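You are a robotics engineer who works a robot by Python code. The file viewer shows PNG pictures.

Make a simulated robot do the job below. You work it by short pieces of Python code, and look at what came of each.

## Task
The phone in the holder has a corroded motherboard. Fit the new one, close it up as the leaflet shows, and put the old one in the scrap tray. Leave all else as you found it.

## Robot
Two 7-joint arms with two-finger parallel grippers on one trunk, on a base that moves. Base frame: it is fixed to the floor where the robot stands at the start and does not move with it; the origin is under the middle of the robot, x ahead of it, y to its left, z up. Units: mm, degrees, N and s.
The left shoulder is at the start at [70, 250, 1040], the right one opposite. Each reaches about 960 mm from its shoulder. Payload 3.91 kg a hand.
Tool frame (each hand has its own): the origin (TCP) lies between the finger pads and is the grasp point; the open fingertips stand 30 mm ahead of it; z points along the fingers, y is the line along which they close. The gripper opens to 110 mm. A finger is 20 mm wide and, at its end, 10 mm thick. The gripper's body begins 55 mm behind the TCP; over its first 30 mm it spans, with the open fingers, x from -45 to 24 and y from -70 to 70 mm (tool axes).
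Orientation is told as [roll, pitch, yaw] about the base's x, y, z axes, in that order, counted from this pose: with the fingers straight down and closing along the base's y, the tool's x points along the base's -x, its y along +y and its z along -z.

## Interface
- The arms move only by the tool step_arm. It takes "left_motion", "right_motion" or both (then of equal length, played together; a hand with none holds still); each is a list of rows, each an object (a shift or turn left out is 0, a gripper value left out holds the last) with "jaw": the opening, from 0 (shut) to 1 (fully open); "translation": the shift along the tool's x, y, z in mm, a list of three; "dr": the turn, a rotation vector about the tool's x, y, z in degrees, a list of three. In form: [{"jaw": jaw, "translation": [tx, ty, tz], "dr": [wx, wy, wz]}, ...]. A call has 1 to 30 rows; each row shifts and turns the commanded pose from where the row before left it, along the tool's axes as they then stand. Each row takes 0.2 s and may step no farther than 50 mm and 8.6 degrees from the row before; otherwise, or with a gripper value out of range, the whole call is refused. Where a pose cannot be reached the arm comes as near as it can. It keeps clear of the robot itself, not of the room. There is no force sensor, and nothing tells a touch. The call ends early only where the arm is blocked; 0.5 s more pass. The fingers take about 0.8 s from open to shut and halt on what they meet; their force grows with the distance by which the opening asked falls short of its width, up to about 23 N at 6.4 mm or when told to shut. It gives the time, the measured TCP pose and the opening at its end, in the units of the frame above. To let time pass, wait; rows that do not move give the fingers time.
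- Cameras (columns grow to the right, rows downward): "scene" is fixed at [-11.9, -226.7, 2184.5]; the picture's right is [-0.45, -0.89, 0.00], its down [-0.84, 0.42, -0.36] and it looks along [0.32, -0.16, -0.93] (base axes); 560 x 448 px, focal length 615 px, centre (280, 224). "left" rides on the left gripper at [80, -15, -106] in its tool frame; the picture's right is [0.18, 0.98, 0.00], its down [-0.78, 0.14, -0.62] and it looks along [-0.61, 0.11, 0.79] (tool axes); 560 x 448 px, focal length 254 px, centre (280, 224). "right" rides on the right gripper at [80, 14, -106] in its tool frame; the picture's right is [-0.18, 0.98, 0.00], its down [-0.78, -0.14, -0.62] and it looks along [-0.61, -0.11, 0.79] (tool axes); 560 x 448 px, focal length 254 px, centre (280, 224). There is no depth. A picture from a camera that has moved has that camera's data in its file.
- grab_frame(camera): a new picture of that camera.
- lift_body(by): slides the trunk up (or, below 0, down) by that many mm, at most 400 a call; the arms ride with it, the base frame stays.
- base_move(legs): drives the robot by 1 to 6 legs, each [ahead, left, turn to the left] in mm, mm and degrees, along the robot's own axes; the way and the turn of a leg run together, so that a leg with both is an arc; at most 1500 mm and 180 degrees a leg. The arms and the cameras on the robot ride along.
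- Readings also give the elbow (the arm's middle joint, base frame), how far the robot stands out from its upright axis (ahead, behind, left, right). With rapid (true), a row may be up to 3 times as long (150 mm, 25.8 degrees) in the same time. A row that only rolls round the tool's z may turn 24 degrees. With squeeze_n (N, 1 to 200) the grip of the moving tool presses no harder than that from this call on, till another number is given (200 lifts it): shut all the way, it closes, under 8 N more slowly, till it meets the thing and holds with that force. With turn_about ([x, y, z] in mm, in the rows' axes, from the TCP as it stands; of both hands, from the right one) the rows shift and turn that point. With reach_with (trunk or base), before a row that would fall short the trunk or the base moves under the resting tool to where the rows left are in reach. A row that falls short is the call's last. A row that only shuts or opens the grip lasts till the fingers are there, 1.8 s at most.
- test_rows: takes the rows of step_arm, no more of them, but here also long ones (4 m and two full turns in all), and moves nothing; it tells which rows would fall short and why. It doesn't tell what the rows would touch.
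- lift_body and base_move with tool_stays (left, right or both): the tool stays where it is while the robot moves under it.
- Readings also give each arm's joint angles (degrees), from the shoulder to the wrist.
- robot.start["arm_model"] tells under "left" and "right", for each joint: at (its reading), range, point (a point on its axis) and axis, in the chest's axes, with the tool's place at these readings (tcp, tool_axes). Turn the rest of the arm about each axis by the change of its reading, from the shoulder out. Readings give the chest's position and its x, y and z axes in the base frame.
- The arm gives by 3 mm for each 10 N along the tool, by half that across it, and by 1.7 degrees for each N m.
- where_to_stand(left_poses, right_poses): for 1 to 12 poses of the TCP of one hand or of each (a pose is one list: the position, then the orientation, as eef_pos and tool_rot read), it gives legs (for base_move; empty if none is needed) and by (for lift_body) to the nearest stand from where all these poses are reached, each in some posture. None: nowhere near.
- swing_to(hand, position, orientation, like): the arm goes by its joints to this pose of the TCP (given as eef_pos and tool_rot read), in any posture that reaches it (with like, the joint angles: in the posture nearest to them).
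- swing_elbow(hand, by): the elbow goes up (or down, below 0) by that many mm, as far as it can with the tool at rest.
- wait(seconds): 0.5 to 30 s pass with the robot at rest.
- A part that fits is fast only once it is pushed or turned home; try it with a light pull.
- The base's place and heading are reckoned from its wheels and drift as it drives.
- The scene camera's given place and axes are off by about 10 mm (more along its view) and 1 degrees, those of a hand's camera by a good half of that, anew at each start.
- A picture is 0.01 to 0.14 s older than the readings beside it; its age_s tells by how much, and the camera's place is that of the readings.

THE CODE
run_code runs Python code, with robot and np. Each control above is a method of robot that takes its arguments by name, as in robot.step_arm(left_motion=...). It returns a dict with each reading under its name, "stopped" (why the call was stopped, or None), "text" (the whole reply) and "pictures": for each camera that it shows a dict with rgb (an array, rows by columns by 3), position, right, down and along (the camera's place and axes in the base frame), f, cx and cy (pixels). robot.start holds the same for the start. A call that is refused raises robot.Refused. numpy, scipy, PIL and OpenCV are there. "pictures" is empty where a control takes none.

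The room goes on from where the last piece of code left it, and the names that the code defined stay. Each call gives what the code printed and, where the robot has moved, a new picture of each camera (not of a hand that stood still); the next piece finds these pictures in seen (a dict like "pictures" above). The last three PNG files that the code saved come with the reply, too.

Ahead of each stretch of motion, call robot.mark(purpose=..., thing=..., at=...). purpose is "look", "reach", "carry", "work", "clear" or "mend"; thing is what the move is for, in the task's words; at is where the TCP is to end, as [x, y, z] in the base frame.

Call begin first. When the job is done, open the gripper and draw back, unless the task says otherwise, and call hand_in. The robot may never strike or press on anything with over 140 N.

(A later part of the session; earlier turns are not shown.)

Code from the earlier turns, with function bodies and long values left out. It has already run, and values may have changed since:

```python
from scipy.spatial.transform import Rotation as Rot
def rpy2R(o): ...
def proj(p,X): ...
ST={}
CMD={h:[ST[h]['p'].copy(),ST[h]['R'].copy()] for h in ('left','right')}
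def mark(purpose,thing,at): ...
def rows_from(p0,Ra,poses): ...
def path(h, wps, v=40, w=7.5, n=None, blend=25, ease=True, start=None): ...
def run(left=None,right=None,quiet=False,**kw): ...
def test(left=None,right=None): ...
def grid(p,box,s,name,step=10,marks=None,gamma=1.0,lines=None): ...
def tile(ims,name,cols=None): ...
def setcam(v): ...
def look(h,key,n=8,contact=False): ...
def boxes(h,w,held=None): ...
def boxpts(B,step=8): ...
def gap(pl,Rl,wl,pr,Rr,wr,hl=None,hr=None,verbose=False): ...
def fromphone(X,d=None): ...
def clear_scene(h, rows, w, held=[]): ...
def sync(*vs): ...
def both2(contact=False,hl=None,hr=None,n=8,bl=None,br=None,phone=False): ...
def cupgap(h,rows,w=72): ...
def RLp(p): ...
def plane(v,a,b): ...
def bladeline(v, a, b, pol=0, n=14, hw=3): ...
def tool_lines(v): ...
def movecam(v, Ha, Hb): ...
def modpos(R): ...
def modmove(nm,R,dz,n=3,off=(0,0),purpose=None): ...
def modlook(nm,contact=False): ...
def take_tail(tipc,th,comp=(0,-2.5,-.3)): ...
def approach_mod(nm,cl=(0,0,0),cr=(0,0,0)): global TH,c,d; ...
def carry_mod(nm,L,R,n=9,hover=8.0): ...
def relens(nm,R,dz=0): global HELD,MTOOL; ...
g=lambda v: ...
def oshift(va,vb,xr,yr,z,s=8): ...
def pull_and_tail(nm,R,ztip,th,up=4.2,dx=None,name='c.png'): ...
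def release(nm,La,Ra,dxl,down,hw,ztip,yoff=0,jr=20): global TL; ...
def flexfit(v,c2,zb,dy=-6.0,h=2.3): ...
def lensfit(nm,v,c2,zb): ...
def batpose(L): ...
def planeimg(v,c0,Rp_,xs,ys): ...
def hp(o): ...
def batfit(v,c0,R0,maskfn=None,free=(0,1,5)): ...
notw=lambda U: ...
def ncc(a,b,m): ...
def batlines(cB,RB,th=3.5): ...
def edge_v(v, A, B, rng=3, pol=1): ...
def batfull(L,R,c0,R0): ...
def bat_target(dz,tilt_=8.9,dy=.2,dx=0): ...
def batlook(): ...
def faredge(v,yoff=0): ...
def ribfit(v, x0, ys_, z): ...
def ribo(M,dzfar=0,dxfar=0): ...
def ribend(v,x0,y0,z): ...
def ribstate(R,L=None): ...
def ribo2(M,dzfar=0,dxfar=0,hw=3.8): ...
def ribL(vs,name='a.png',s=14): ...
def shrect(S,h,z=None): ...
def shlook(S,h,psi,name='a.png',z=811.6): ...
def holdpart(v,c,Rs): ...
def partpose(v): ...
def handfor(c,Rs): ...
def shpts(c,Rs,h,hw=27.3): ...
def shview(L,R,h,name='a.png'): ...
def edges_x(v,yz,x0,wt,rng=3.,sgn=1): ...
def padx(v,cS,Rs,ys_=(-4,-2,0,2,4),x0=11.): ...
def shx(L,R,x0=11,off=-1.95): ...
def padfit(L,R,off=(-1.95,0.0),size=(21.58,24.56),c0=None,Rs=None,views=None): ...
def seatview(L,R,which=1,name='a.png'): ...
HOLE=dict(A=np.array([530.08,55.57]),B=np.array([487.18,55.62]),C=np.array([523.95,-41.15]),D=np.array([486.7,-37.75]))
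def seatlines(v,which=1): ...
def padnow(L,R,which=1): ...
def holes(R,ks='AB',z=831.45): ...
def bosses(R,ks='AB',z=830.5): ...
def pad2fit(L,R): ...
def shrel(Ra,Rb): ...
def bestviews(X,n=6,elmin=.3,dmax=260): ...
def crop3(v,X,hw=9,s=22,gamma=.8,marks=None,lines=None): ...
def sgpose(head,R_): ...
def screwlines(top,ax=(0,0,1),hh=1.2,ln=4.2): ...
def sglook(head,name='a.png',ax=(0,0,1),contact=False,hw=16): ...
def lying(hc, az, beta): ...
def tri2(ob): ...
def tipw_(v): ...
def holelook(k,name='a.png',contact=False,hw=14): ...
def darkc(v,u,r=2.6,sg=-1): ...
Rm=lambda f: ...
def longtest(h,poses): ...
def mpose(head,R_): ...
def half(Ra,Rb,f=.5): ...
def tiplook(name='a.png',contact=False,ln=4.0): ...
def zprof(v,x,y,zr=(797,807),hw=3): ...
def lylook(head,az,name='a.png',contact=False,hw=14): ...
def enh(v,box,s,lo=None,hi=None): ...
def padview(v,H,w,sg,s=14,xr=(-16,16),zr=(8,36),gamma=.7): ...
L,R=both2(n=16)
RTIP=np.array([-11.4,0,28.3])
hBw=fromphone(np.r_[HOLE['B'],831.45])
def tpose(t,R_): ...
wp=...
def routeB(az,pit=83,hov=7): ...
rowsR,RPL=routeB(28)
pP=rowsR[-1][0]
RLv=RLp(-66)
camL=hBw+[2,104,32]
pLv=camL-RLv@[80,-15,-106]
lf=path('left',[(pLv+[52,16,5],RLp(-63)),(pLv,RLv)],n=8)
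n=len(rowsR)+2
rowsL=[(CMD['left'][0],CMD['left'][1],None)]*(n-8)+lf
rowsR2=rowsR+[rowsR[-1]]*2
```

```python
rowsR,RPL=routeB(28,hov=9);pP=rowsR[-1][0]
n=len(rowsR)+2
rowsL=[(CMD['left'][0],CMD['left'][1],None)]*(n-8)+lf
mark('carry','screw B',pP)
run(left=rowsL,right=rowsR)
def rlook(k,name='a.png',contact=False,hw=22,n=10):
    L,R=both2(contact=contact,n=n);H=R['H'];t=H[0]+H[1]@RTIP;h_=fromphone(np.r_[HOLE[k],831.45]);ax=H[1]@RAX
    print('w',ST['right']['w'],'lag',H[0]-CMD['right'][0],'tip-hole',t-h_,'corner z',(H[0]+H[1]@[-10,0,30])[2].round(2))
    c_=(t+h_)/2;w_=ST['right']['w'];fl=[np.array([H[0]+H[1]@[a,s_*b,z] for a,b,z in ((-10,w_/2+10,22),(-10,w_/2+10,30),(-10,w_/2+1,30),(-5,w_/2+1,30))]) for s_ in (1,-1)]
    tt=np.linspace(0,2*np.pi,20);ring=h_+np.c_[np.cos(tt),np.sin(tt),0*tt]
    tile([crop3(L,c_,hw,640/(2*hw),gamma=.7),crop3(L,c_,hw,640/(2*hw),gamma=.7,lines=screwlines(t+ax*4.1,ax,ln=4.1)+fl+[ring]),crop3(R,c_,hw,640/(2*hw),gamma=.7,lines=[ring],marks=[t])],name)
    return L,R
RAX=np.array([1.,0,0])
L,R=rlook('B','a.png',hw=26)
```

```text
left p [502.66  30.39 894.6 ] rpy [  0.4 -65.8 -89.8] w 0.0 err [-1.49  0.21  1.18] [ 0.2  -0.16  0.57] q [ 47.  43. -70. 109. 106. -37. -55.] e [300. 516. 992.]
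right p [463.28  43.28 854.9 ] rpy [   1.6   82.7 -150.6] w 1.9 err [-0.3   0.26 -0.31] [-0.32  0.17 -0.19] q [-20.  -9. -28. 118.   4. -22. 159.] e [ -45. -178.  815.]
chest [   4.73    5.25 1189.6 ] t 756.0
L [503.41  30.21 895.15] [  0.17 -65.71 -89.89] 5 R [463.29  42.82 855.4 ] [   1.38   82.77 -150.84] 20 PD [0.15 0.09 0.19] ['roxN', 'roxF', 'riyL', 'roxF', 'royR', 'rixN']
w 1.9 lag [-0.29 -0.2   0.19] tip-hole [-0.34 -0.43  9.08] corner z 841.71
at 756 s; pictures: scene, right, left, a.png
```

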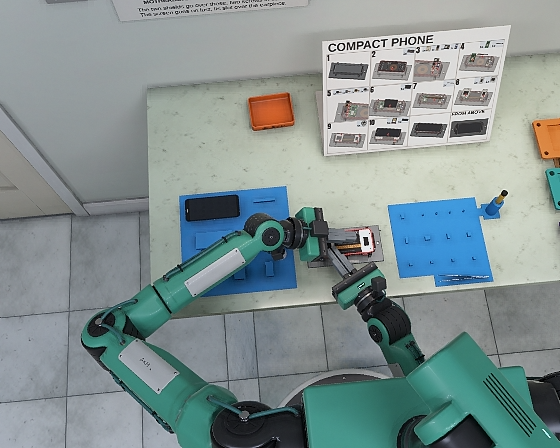

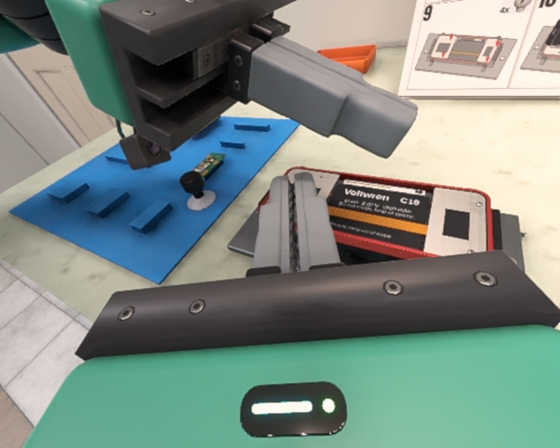

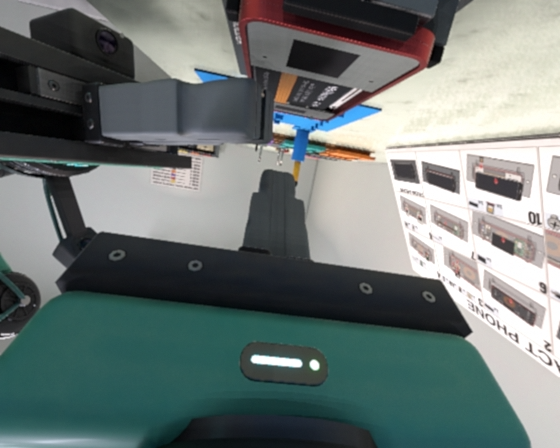

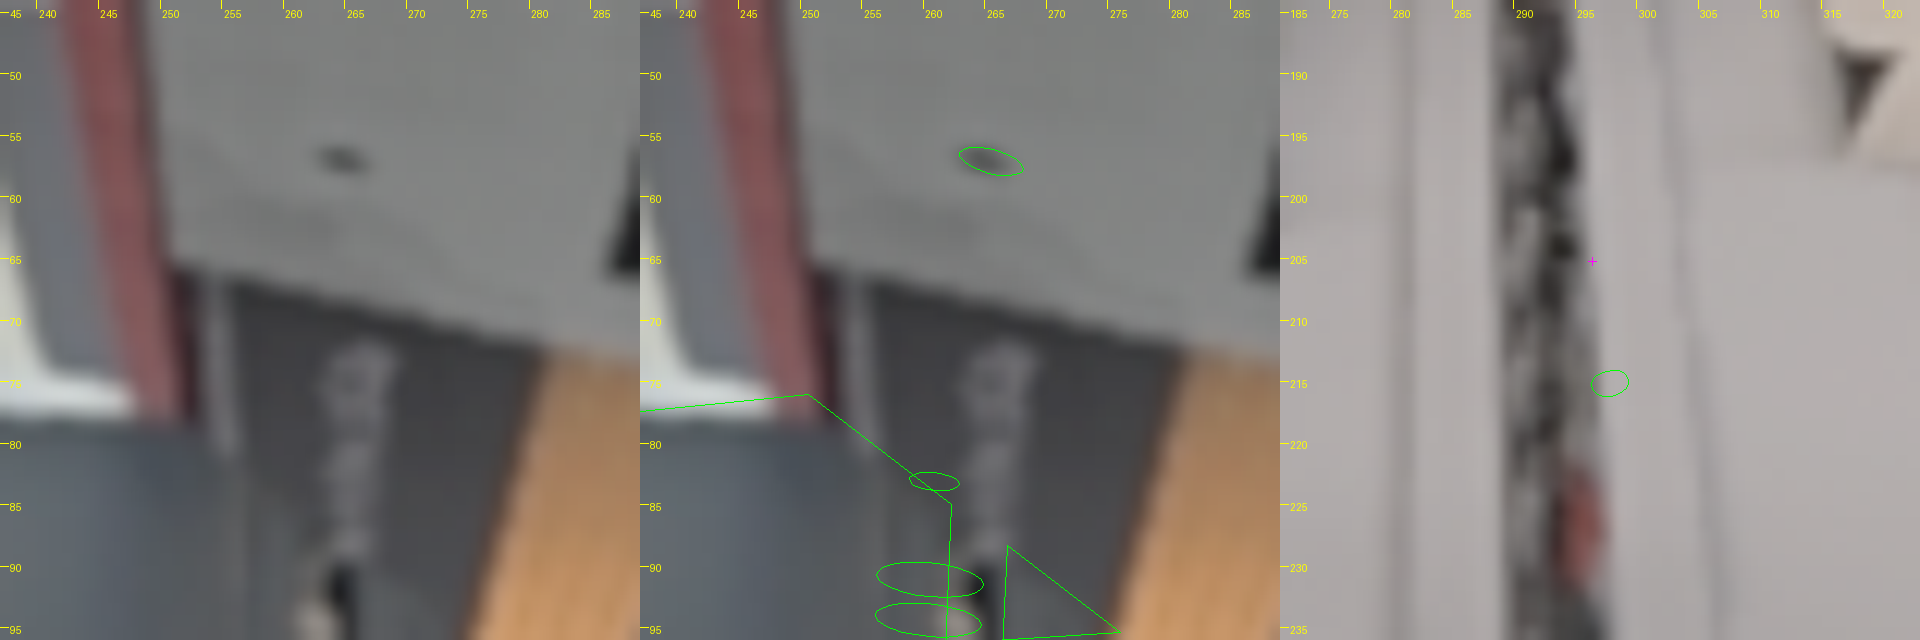

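```python
L2=look('left','Ltmp',32);L2['H']=L['H'];setcam(L2)
bx2=(246,72,282,108);H=R['H'];t=H[0]+H[1]@RTIP;ax=H[1]@RAX
e=np.clip((L2['rgbf']-45)/(135-45)*255,0,255).astype(np.uint8)
tile([grid(e,bx2,22,None,step=5),grid(e,bx2,22,None,step=5,lines=[proj(L2,l) for l in screwlines(t+ax*4.1,ax,ln=4.1)])],'b.png')
```

```text
at 756 s; pictures: b.png
```

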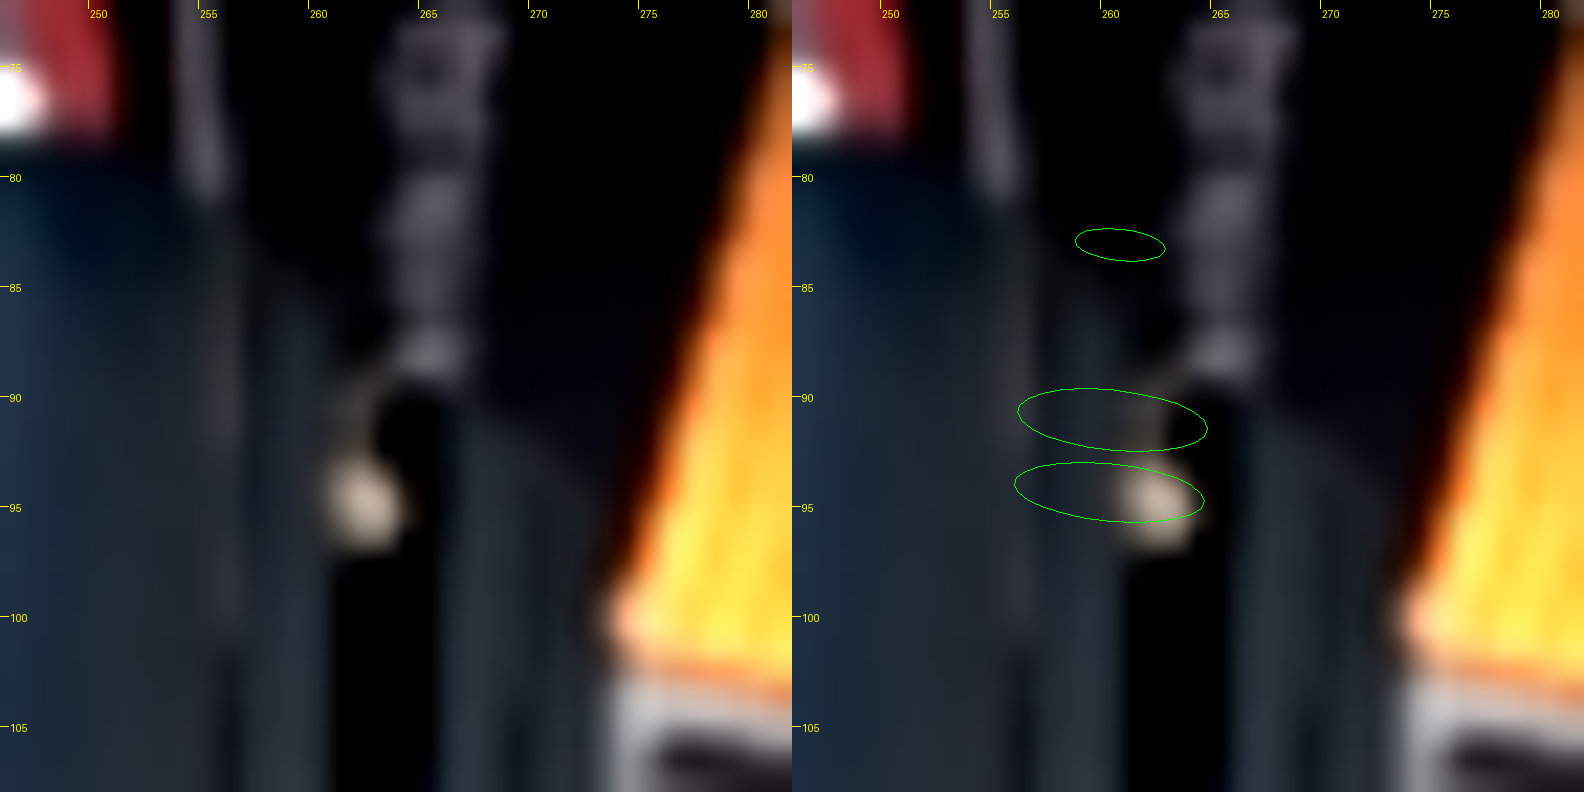

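```python
sync(L)
run(right=path('right',[(CMD['right'][0]+[0.1,0.4,-6],RPL)],n=4))
L,R=rlook('B','a.png',hw=16,n=20)
```

```text
right p [462.73  44.14 848.9 ] rpy [   1.5   82.7 -150.7] w 1.9 err [-0.94  0.72 -0.31] [-0.31  0.17 -0.19] q [-20.  -8. -28. 117.   4. -21. 159.] e [ -47. -178.  814.]
chest [   4.73    5.25 1189.6 ] t 757.1
L [503.41  30.4  894.35] [ -0.08 -65.73 -89.69] 5 R [462.83  43.78 849.6 ] [   1.2    82.75 -150.97] 24 PD [0.18 0.21 0.18] ['roxN', 'roxF', 'riyL', 'roxF', 'royR', 'royL', 'rixN']
w 1.9 lag [-0.85  0.36  0.39] tip-hole [-0.85  0.43  3.27] corner z 835.9
at 757 s; pictures: scene, right, a.png
```

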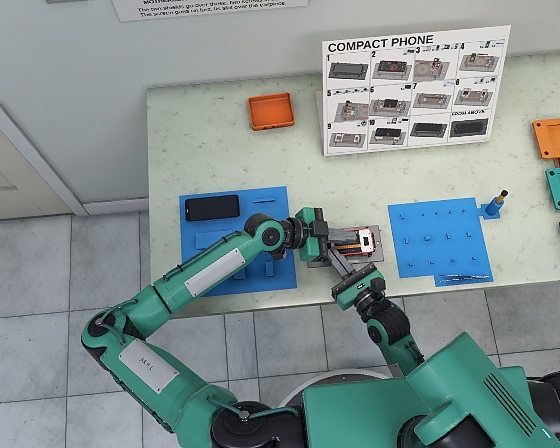

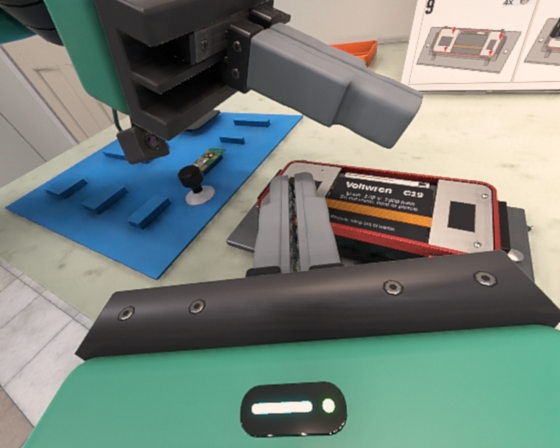

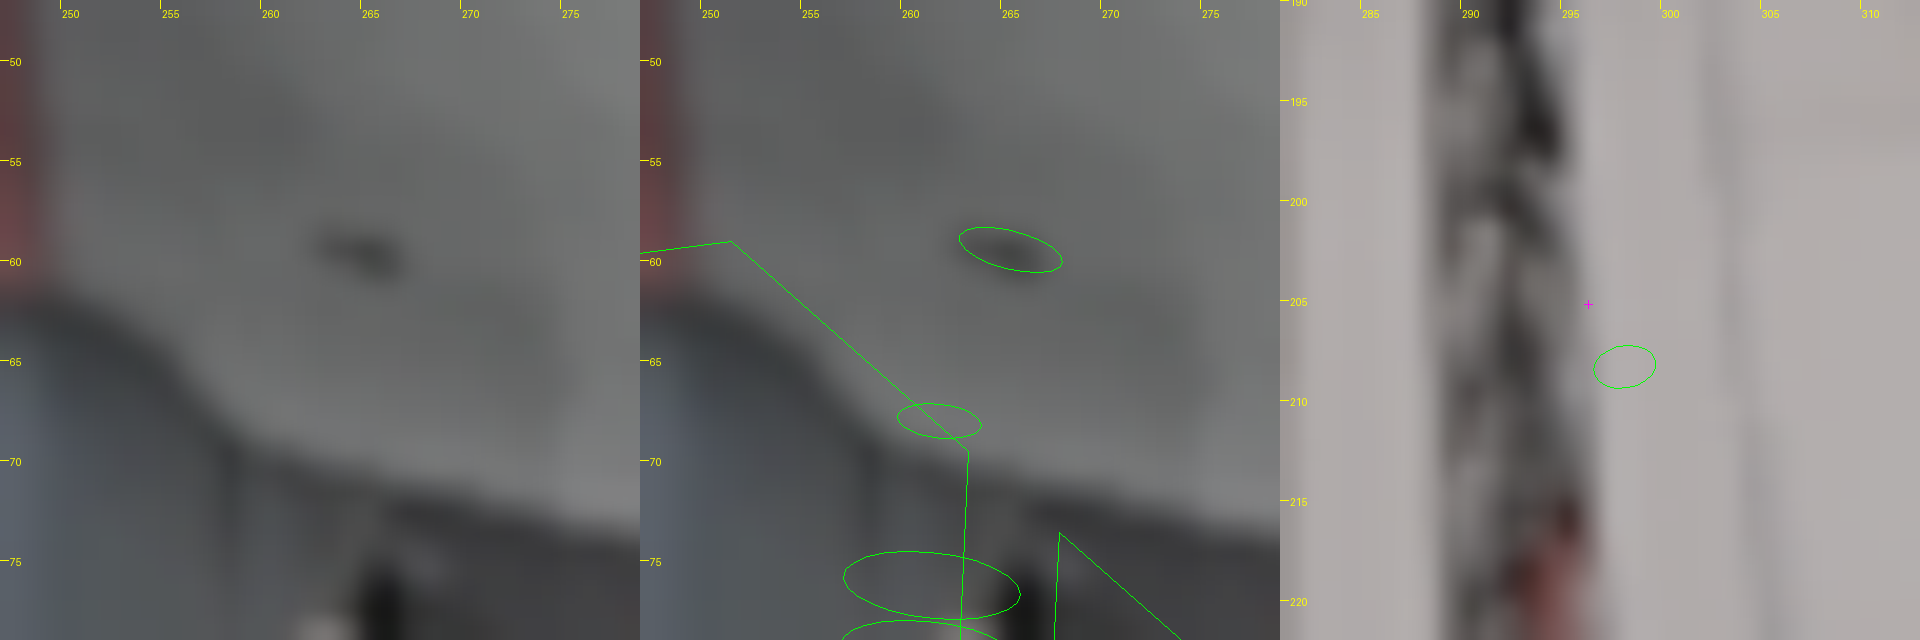

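```python
def enhv(v,bx2,lo,hi,s=24,lines=None,marks=None):
    e=np.clip((v['rgbf']-lo)/(hi-lo)*255,0,255).astype(np.uint8)
    return grid(e,bx2,s,None,step=5,lines=None if lines is None else [proj(v,np.asarray(l,float)) for l in lines],marks=None if marks is None else [proj(v,np.asarray(m,float)) for m in marks])
H=R['H'];t=H[0]+H[1]@RTIP;ax=H[1]@RAX
bx2=(250,55,280,88)
print(L['rgbf'][55:88,250:280].min(),L['rgbf'][55:88,250:280].max())
tile([enhv(L,bx2,10,95),enhv(L,bx2,10,95,lines=screwlines(t+ax*4.1,ax,ln=4.1))],'b.png')
```

```text
7.3 145.2
at 757 s; pictures: b.png
```

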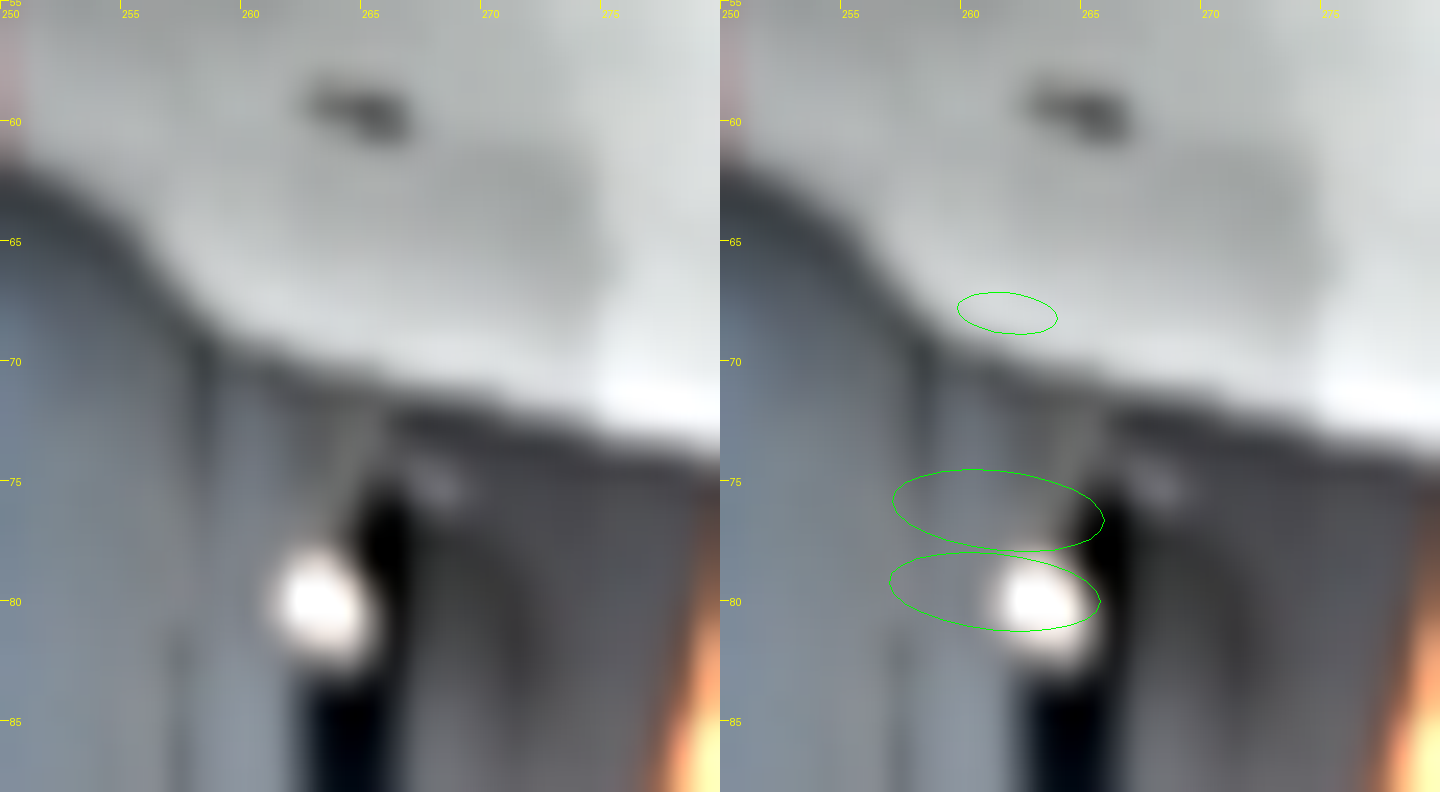

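```python
run(right=path('right',[(CMD['right'][0]+[0.0,-0.8,-2.5],RPL)],n=3))
RTIP=np.array([-10.3,0,29.1]);RAX=np.array([np.cos(np.radians(18)),0,-np.sin(np.radians(18))])
def rl2(k,name,bx2=(250,50,280,80),lo=10,hi=95,contact=False):
    L,R=both2(contact=contact,n=20);H=R['H'];t=H[0]+H[1]@RTIP;h_=fromphone(np.r_[HOLE[k],831.45]);ax=H[1]@RAX
    print('w',ST['right']['w'],'lag',H[0]-CMD['right'][0],'tip-hole',t-h_,'in tool',(t-h_)@H[1],'corner z',(H[0]+H[1]@[-10,0,30])[2].round(2))
    tt=np.linspace(0,2*np.pi,20);ring=h_+np.c_[np.cos(tt),np.sin(tt),0*tt]
    u=proj(L,h_);bx2=(int(u[0])-15,int(u[1])-8,int(u[0])+15,int(u[1])+22);a=L['rgbf'][bx2[1]:bx2[3],bx2[0]:bx2[2]];hi=np.percentile(a,92)
    tile([enhv(L,bx2,lo,hi),enhv(L,bx2,lo,hi,lines=screwlines(t+ax*4.1,ax,ln=4.1)+[ring])],name)
    return L,R
L,R=rl2('B','a.png')
```

```text
right p [462.48  43.4  847.9 ] rpy [   1.5   82.8 -150.7] w 1.9 err [-1.19  0.78  1.19] [-0.26  0.09 -0.19] q [-20.  -9. -27. 117.   6. -21. 157.] e [ -48. -176.  816.]
chest [   4.69    5.35 1189.5 ] t 758.0
L [503.21  30.5  894.49] [ -0.06 -65.74 -89.7 ] 4 R [463.26  42.73 847.26] [   1.33   82.74 -150.84] 23 PD [0.16 0.22 0.18] ['roxF', 'riyL', 'roxF', 'royR', 'royL', 'rixN']
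w 1.9 lag [-0.42  0.11  0.54] tip-hole [ 0.42 -0.2   1.92] in tool [1.93 0.38 0.03] corner z 833.55
at 758 s; pictures: scene, a.png
```

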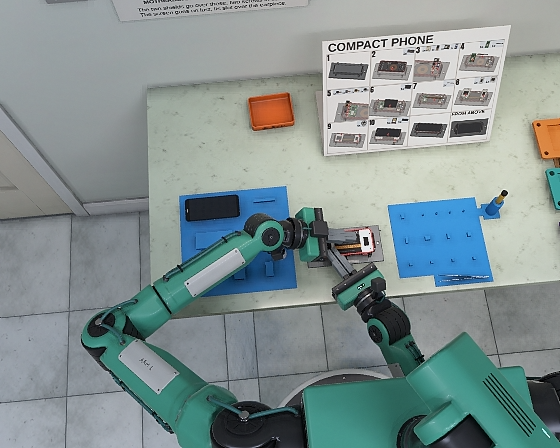

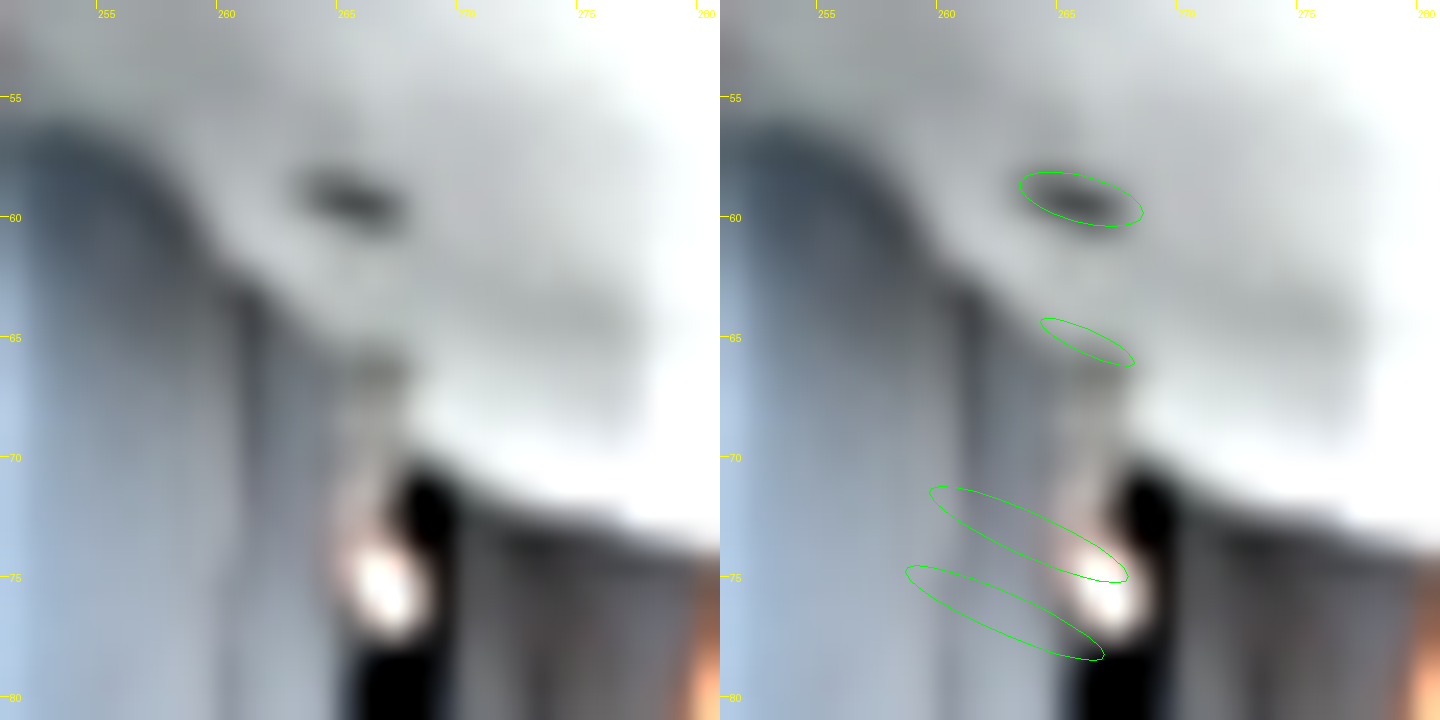

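```python
RTIP=np.array([-10.0,0,29.2]);RAX=np.array([np.cos(np.radians(3)),0,-np.sin(np.radians(3))])
H=R['H'];t=H[0]+H[1]@RTIP;hBw=fromphone(np.r_[HOLE['B'],831.45]);print(t-hBw,proj(L,t),proj(L,hBw))
RPL2=rpy2R([0,79,-154])@Rot.from_euler('z',1.5,degrees=True).as_matrix()
tc=CMD['right'][0]+RPL@RTIP
tn=tc+(hBw+[-.1,0,1.3]-t)
rows=path('right',[(tpose(tn,RPL2),RPL2)],n=4);test(right=rows)
print(tn-tc,clear_scene('right',rows,2))
```

```text
[ 0.54 -0.14  2.2 ] [266.52  66.09] [266.07  59.31]
every row is in reach
[-0.64  0.14 -0.9 ] [(-1, 7), (-1, 9), (-1, 10), (-2, 11)]
at 758 s; pictures: scene
```

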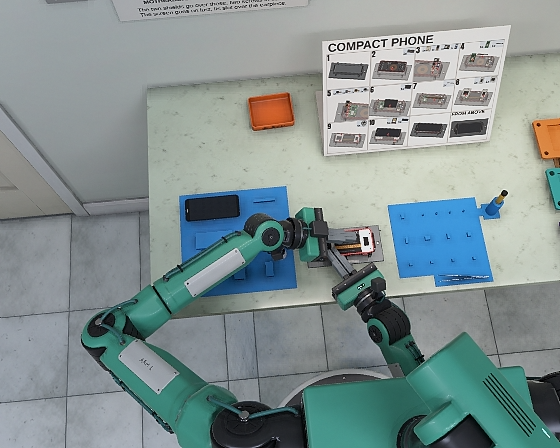

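```python
run(right=rows);RPL=RPL2
L,R=rl2('B','b.png')
```

```text
right p [463.62  45.45 847.  ] rpy [  -8.    79.  -162.2] w 2.3 err [ 0.01  1.62 -0.71] [ 0.09 -0.08 -0.06] q [-19.  -8. -29. 118.  -7. -25. 172.] e [ -40. -176.  811.]
chest [   4.69    5.35 1189.3 ] t 759.7
L [503.34  30.37 894.5 ] [ -0.05 -65.72 -89.71] 4 R [463.75  44.23 847.96] [  -8.02   79.06 -162.16] 22 PD [0.1  0.33 0.13] ['roxF', 'riyL', 'roxF', 'royR', 'royL', 'rixN']
w 2.3 lag [0.14 0.4  0.25] tip-hole [0.52 0.32 1.21] in tool [ 1.3  -0.1   0.37] corner z 832.5
at 760 s; pictures: scene, right, b.png
```

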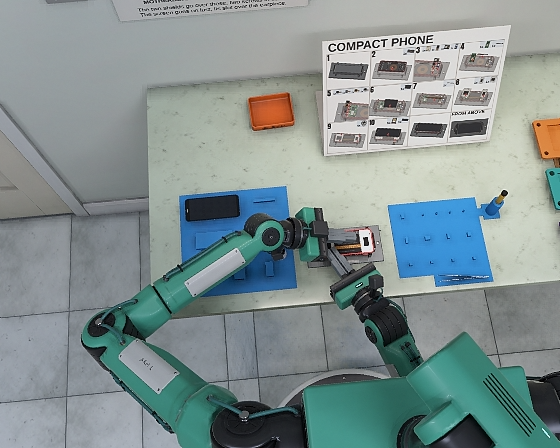

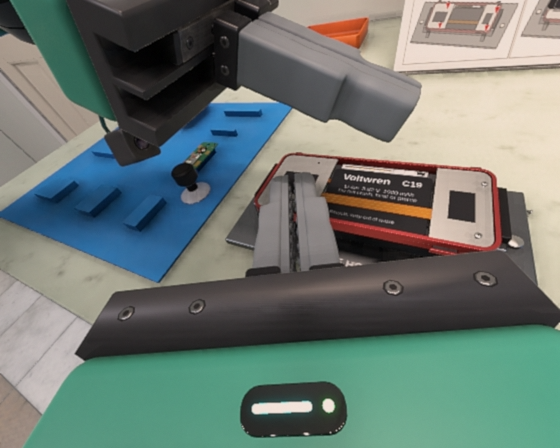

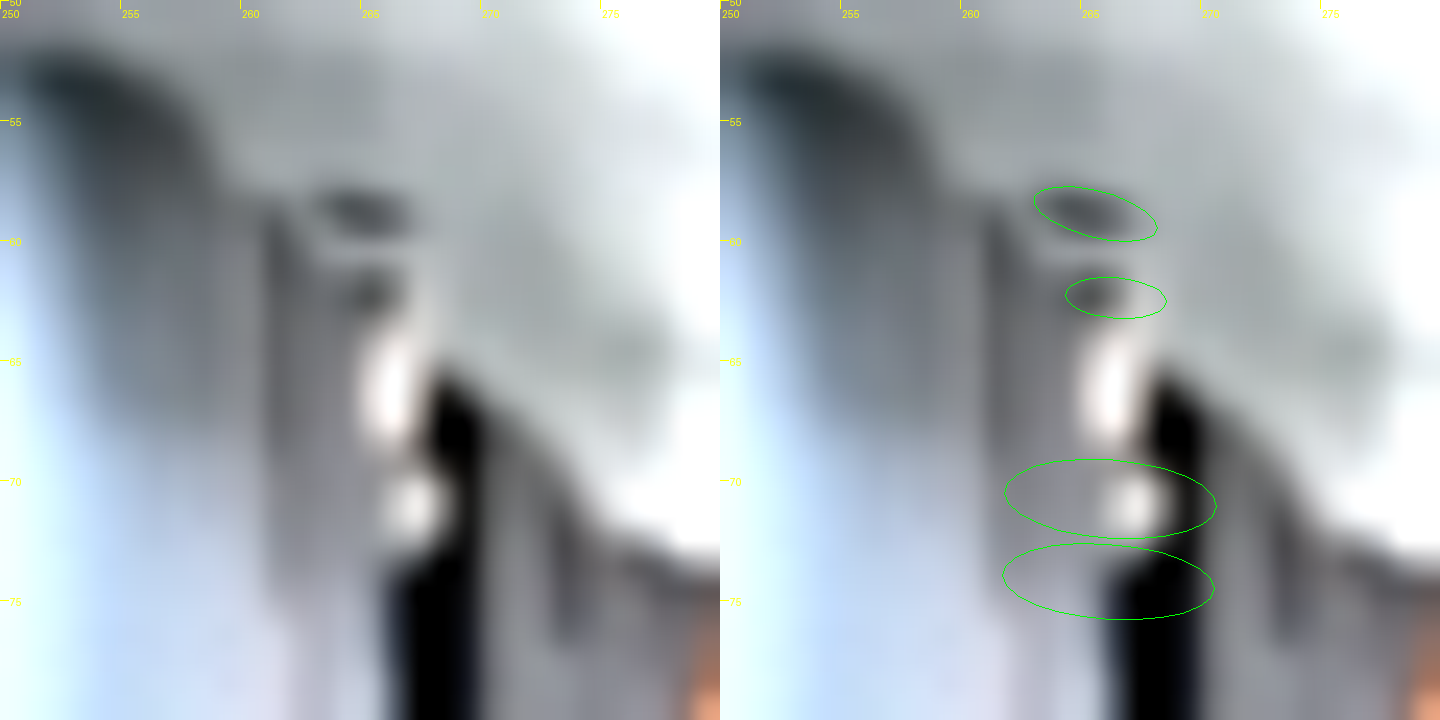

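```python
RTIP=np.array([-10.35,0,29.0])
run(right=path('right',[(CMD['right'][0]+[-0.45,-0.25,-0.8],RPL)],n=2))
L,R=rl2('B','a.png')
```

```text
right p [463.66  45.36 846.8 ] rpy [  -7.9   79.1 -162.1] w 2.6 err [ 0.49  1.78 -0.11] [ 0.1  -0.18 -0.06] q [-19.  -8. -29. 118.  -7. -25. 172.] e [ -40. -176.  811.]
chest [   4.73    5.25 1189.3 ] t 760.1
L [503.34  30.44 894.56] [ -0.07 -65.72 -89.7 ] 4 R [463.6   43.9  847.96] [  -8.02   79.08 -162.14] 21 PD [0.07 0.33 0.12] ['roxF', 'riyL', 'roxF', 'royR', 'royL', 'rixN']
w 2.6 lag [0.43 0.32 1.04] tip-hole [ 0.16 -0.1   0.9 ] in tool [ 0.91  0.13 -0.07] corner z 832.51
at 760 s; pictures: scene, a.png
```

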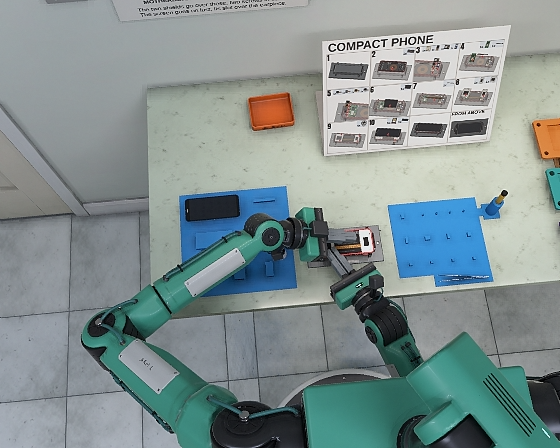

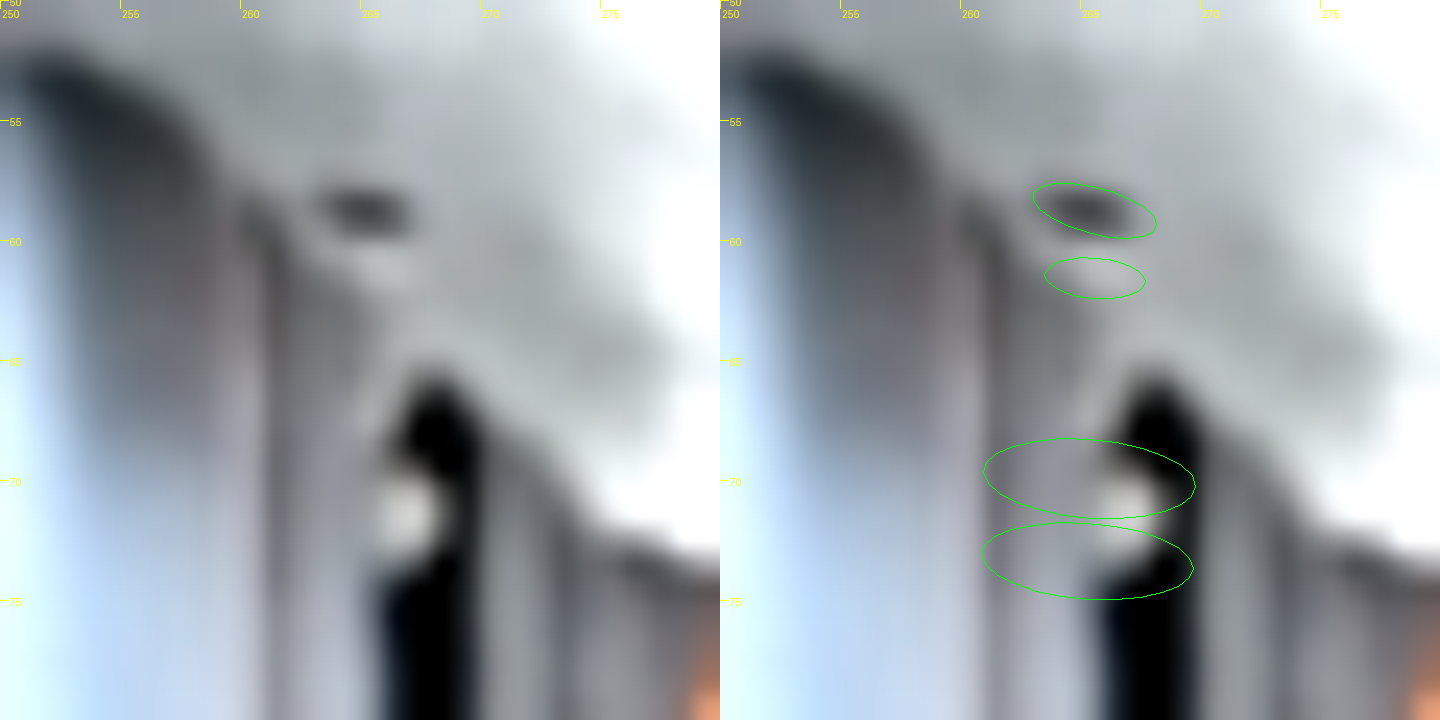

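```python
mark('clear','screw B',CMD['right'][0]+[0,0,12])
run(right=[(CMD['right'][0]+[0,0,0.3],RPL,8),(CMD['right'][0]+[0,0,0.3],RPL,8)])
L,R=rl2('B','b.png')
tile([crop3(R,hBw+[0,0,1.5],14,22)],'c.png')
```

```text
right p [463.38  45.25 847.  ] rpy [  -7.7   78.9 -161.8] w 8.5 err [ 0.21  1.67 -0.21] [0.01 0.   0.04] q [-19.  -8. -29. 118.  -7. -26. 172.] e [ -40. -176.  811.]
chest [   4.73    5.25 1189.3 ] t 760.9
L [503.32  30.43 894.48] [ -0.08 -65.72 -89.69] 4 R [463.42  43.78 848.09] [  -7.83   78.98 -161.94] 19 PD [0.1  0.32 0.12] ['roxF', 'riyL', 'roxF', 'royR', 'royL', 'rixN']
w 8.5 lag [0.26 0.2  0.87] tip-hole [-0.07 -0.23  0.98] in tool [ 0.94  0.15 -0.35] corner z 832.59
at 761 s; pictures: scene, right, b.png, c.png
```

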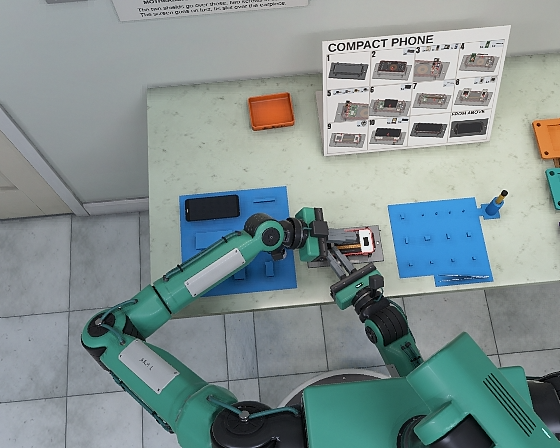

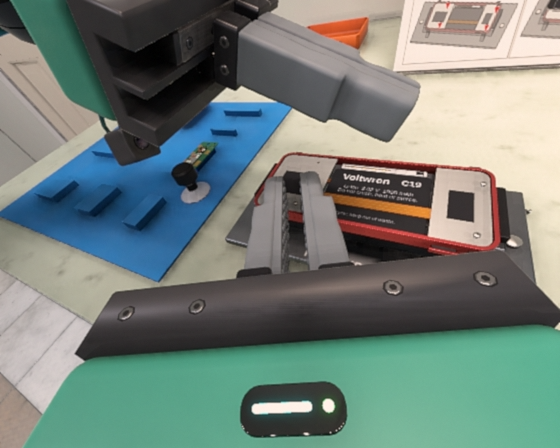

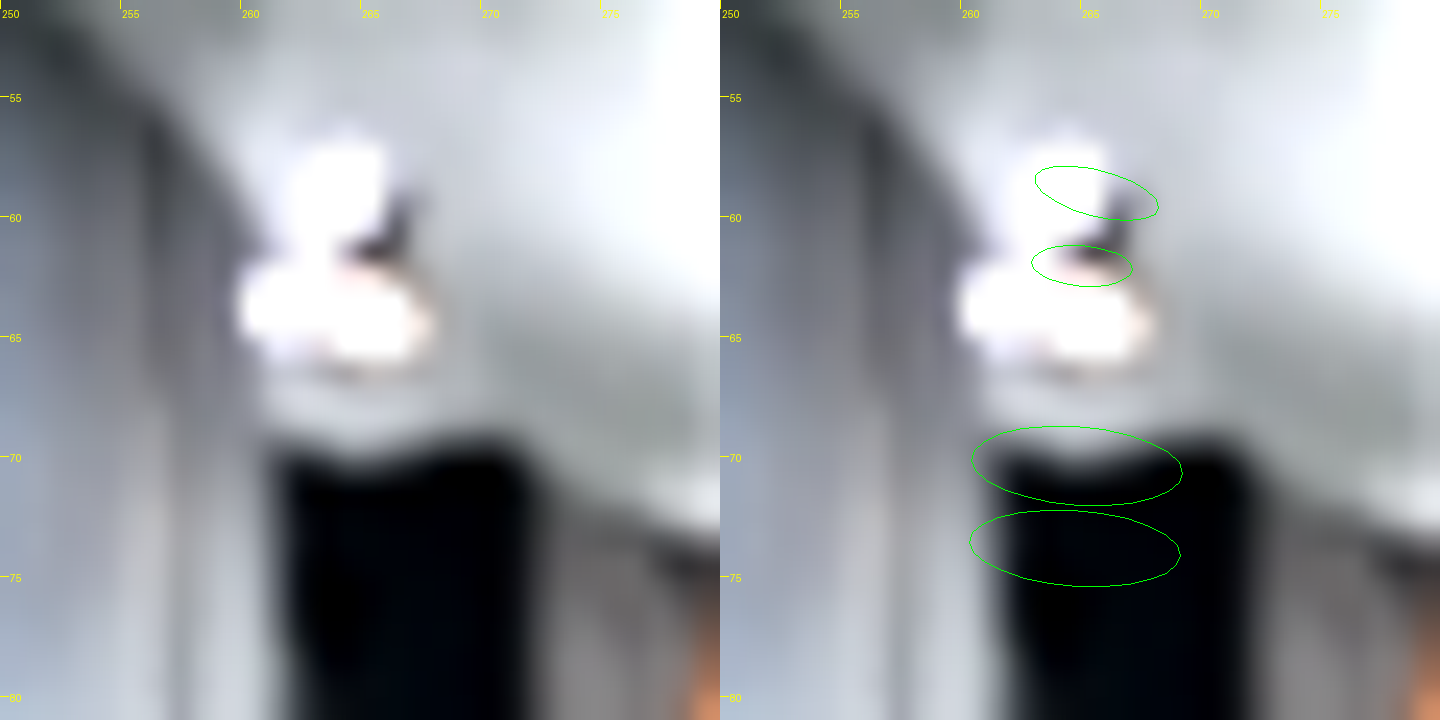

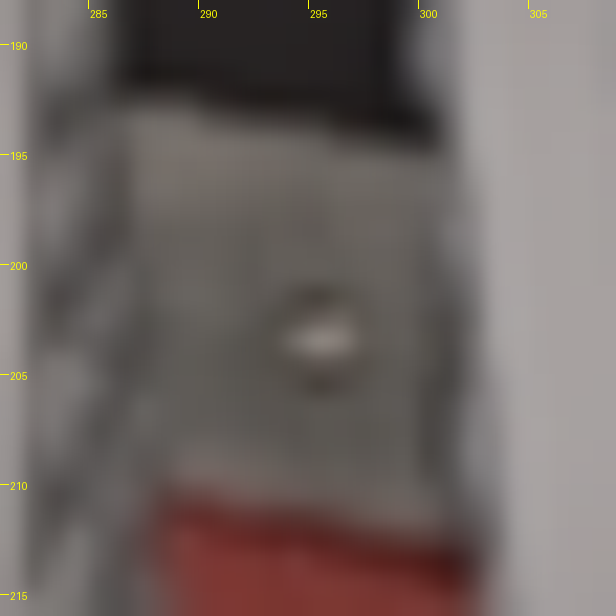

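```python
sync(R)
hA=np.array([540.25,-73.9,801.6]);azA=88
RA1=rpy2R([0,0.7,azA]);SGm=np.array([-7.6,0,28.7]);pA1=mpose(hA,RA1);print(pA1)
p0=CMD['right'][0]
wpb=[(p0+[-1,-1,14],RPL,12),(p0+[8,-16,34],rpy2R([0,70,-150])),(np.array([508,-28,892.]),rpy2R([0,40,-120])),(np.array([536,-66,884.]),rpy2R([0,8,-65])),
     (np.array([540,-80,862.]),rpy2R([0,1,10])),(pA1+[0,-2,12],RA1)]
back=path('right',wpb,v=25,w=8,blend=10);print(len(back))
hAw=fromphone(np.r_[HOLE['A'],831.45])
def routeA(az,pit=80,hov=9):
    RP=rpy2R([0,pit,az-180]);pP=tpose(hAw+[0,0,hov],RP)
    return [(pA1+[0,-3,28],rpy2R([0,1,70])),(np.array([542,-78,876.]),rpy2R([0,2,0])),(np.array([545,-62,892.]),rpy2R([0,10,-75])),(np.array([528,-15,895.]),rpy2R([0,42,-130])),
    (pP+[4,-14,22],rpy2R([0,pit-9,az-178])),(pP,RP)],RP
for az in (5,10,15):
    wpa,RP=routeA(az)
    fin=(tpose(hAw+[0,0,0],RP),RP,None)
    rows=[(w_[0],w_[1],None) for w_ in wpb]+[(pA1,RA1,None)]+[(w_[0],w_[1],None) for w_ in wpa]+[fin]
    print(az);test(right=rows)
    B=boxpts(boxes('right',2)[4:6])@RP.T+fin[0];print('  body xmax',B[:,0].max().round(1),'zmin',B[:,2].min().round(1))
print(clear_scene('right',back,12))
```

```text
[540.   -81.14 830.39]
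36
5
right hand would fall short: row 12, 13, 14 (row 12: the arm would meet the robot's body; short by 29.0 mm and 24.0 degrees; another posture of the arm reaches the last pose; with reach_with the robot looks for a place from which the rows are in reach)
  body xmax 460.1 zmin 811.9
10
right hand would fall short: row 12, 13, 14 (row 12: the arm would meet the robot's body; short by 23.0 mm and 19.0 degrees; another posture of the arm reaches the last pose; with reach_with the robot looks for a place from which the rows are in reach)
  body xmax 467.2 zmin 811.9
15
right hand would fall short: row 12, 13, 14 (row 12: the arm would meet the robot's body; short by 17.0 mm and 13.0 degrees; another posture of the arm reaches the last pose; with reach_with the robot looks for a place from which the rows are in reach)
  body xmax 474.8 zmin 811.9
[(10, 22), (24, 48), (28, 60), (28, 60), (28, 60), (28, 60), (28, 60), (29, 61), (27, 59), (25, 57), (23, 55), (22, 54), (21, 53), (21, 52), (22, 52), (21, 51), (19, 49), (16, 46), (14, 44), (12, 42), (9, 40), (7, 38), (29, 36), (26, 33), (24, 31), (21, 29), (19, 27), (17, 25), (16, 23), (14, 22), (65, 20), (70, 18), (68, 16), (66, 14), (64, 12), (63, 11)]
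at 761 s; pictures: scene
```

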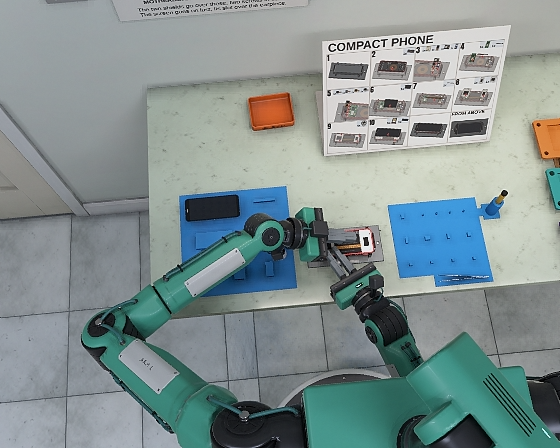

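```python
import re
def tst(right=None,left=None):
    a={h+'_motion':rows_from(*CMD[h],x) for h,x in (('left',left),('right',right)) if x}
    return robot.test_rows(**a)['text']
for pit in (80,76):
  for az in (5,10,15,20,25):
    RP=rpy2R([0,pit,az-180]);fin=(tpose(hAw,RP),RP,None)
    B=boxpts(boxes('right',2)[4:6])@RP.T+fin[0];m=B[:,0]>463
    print(pit,az,'direct:',tst([(p0+[0,0,14],RPL,None),(fin[0]+[0,0,14],RP,None),fin])[:130],'| xmax',B[:,0].max().round(1),'at y',B[B[:,0].argmax(),1].round(),'zmin',B[:,2].min().round(1))
```

```text
80 5 direct: right hand would fall short: row 2, 3 (row 2: the arm would meet the robot's body; short by 41.0 mm and 21.0 degrees; another post | xmax 460.1 at y -22.0 zmin 811.9
80 10 direct: right hand would fall short: row 2, 3 (row 2: the arm would meet the robot's body; short by 41.0 mm and 16.0 degrees; another post | xmax 467.2 at y -28.0 zmin 811.9
80 15 direct: right hand would fall short: row 2, 3 (row 2: the arm would meet the robot's body; short by 41.0 mm and 10.0 degrees; another post | xmax 474.8 at y -33.0 zmin 811.9
80 20 direct: right hand would fall short: row 2 (row 2: the arm would meet the robot's body; short by 42.0 mm and 6.0 degrees; another posture  | xmax 482.8 at y -38.0 zmin 811.9
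80 25 direct: right hand would fall short: row 2 (row 2: the arm would meet the robot's body; short by 20.0 mm and 1.0 degrees; another posture  | xmax 491.1 at y -42.0 zmin 811.9
76 5 direct: right hand would fall short: row 2, 3 (row 2: the arm would meet the robot's body; short by 42.0 mm and 21.0 degrees; another post | xmax 463.7 at y -22.0 zmin 818.2
76 10 direct: right hand would fall short: row 2, 3 (row 2: the arm would meet the robot's body; short by 42.0 mm and 16.0 degrees; another post | xmax 470.8 at y -28.0 zmin 818.2
76 15 direct: right hand would fall short: row 2, 3 (row 2: the arm would meet the robot's body; short by 42.0 mm and 12.0 degrees; another post | xmax 478.3 at y -32.0 zmin 818.2
76 20 direct: right hand would fall short: row 2 (row 2: the arm would meet the robot's body; short by 43.0 mm and 7.0 degrees; another posture  | xmax 486.2 at y -37.0 zmin 818.2
76 25 direct: right hand would fall short: row 2 (row 2: the arm would meet the robot's body; short by 42.0 mm and 3.0 degrees; another posture  | xmax 494.4 at y -40.0 zmin 818.2
at 761 s; pictures: scene
```

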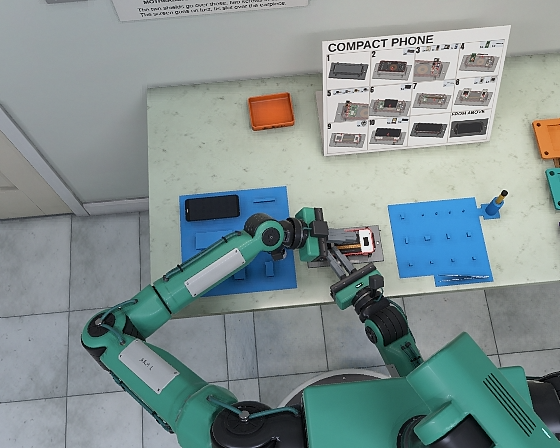

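```python
am=robot.start['arm_model']['right']
print({k:(v if k!='joints' else None) for k,v in am.items()} if isinstance(am,dict) else am)
try: print([j['range'] for j in am['joints']])
except Exception as e: print(e)
base=[(w_[0],w_[1],None) for w_ in wpb]+[(pA1,RA1,None)]
for az in (0,8,15):
  RP=rpy2R([0,79,az-180]);pP=tpose(hAw+[0,0,9],RP);fin=(tpose(hAw,RP),RP,None)
  for nm,mid in (('a',[(pA1+[0,-3,55],rpy2R([0,2,100])),(np.array([535,-50,900.]),rpy2R([0,15,150])),(np.array([520,10,895.]),rpy2R([0,45,185]))]),
                 ('b',[(pA1+[0,-3,55],rpy2R([0,10,90])),(np.array([535,-30,900.]),rpy2R([0,45,120])),(np.array([520,30,895.]),rpy2R([0,65,160]))]),
                 ('c',[(pA1+[0,-3,55],rpy2R([0,2,120])),(np.array([535,-50,900.]),rpy2R([0,5,180])),(np.array([520,-10,895.]),rpy2R([0,45,215]))])):
    print(az,nm,tst(base+[(a,b,None) for a,b in mid]+[(pP+[0,0,15],RP,None),(pP,RP,None),fin])[:260])
```

```text
{'at': [113.85, 29.7, 70.12, 114.08, 68.35, 88.3, 32.95], 'range': [[-66.0, 170.0], [-23.0, 147.0], [-147.0, 147.0], [2.0, 144.0], [-164.0, 164.0], [-115.0, 115.0], [-172.0, 172.0]], 'point': [[66.3, -172.5, 0.9], [66.3, -248.1, 1.0], [161.5, -307.5, 43.6], [372.3, -462.3, 145.4], [282.9, -542.4, 149.0], [71.9, -679.2, 140.6], [72.3, -679.3, 85.6]], 'axis': [[0.0, -1.0, 0.0018], [0.4075, -0.0017, -0.9132], [0.7932, -0.4948, 0.3549], [0.2294, -0.2971, -0.9269], [-0.8386, -0.5437, -0.0332], [0.5439, -0.8392, 0.0055], [0.006, -0.0026, -1.0]], 'slides': [False, False, False, False, False, False, False], 'tcp': [73.1, -679.7, -49.4], 'tool_axes': [[-1.0, 0.0, -0.006], [0.0, 1.0, -0.0026], [0.006, -0.0026, -1.0]]}
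'joints'
0 a every row is in reach
0 b every row is in reach
0 c every row is in reach
8 a every row is in reach
8 b every row is in reach
8 c every row is in reach
15 a every row is in reach
15 b every row is in reach
15 c every row is in reach
at 761 s; pictures: scene
```

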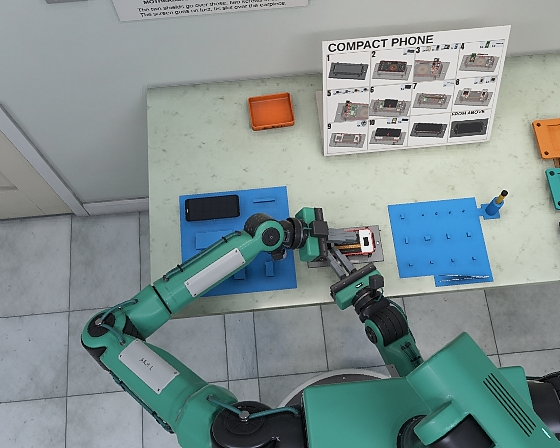

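```python
pLa=np.array([548,108,900.])
lf=path('left',[(CMD['left'][0]+[10,25,8],RLv),(pLa,RLv)],n=6)
wpb=[(p0+[-1,-1,10],RPL,12),(p0+[4,-14,30],rpy2R([0,70,-150])),(np.array([506,-28,892.]),rpy2R([0,40,-120])),(np.array([536,-70,886.]),rpy2R([0,8,-65])),
     (np.array([540,-86,866.]),rpy2R([0,1,10])),(pA1+[0,-2,9],RA1)]
back=path('right',wpb,v=6,w=8.3,blend=3) if False else [(p0+[-.3,-.3,3],RPL,12)]+path('right',wpb,v=25,w=8.3,blend=10,start=(p0+[-.3,-.3,3],RPL))
rl=lf+[lf[-1]]*(len(back)-len(lf))
print(len(back),[round(gap(a[0],a[1],0,b[0],b[1],12)) for a,b in zip(rl,back)])
print(clear_scene('right',back,12),cupgap('left',lf,1))
print(tst(back[:30],rl[:30]))
def platecl(rows,w):
    o=[]
    for p_,R_,*_ in rows:
        B=boxpts(boxes('right',w)[:4])@R_.T+p_;m=(B[:,0]>460)&(B[:,0]<557)&(B[:,1]>-72);o.append(round(B[m][:,2].min()-804.5,1) if m.any() else 99)
    return o
print(platecl(back[-12:],12))
```

```text
35 [24, 18, 17, 33, 52, 66, 73, 81, 89, 96, 103, 109, 115, 120, 115, 108, 107, 100, 94, 91, 90, 90, 92, 92, 88, 82, 79, 78, 79, 85, 92, 102, 108, 111, 112]
[(2, 14), (11, 26), (23, 51), (25, 57), (25, 57), (26, 58), (27, 59), (29, 61), (27, 59), (26, 58), (24, 56), (23, 55), (22, 54), (24, 54), (25, 53), (24, 53), (22, 51), (19, 49), (17, 46), (15, 44), (36, 42), (34, 40), (31, 38), (90, 36), (87, 34), (24, 32), (21, 29), (48, 26), (76, 23), (73, 20), (70, 18), (67, 15), (65, 12), (62, 9), (60, 8)] [10.6, 13.5, 22.5, 35.3, 49.2, 56.4]
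every row is in reach
[np.float64(33.5), np.float64(31.3), np.float64(28.5), np.float64(25.7), np.float64(22.9), np.float64(20.2), np.float64(17.4), np.float64(14.6), np.float64(11.8), np.float64(9.0), np.float64(12.2), np.float64(59.3)]
at 761 s; pictures: scene
```

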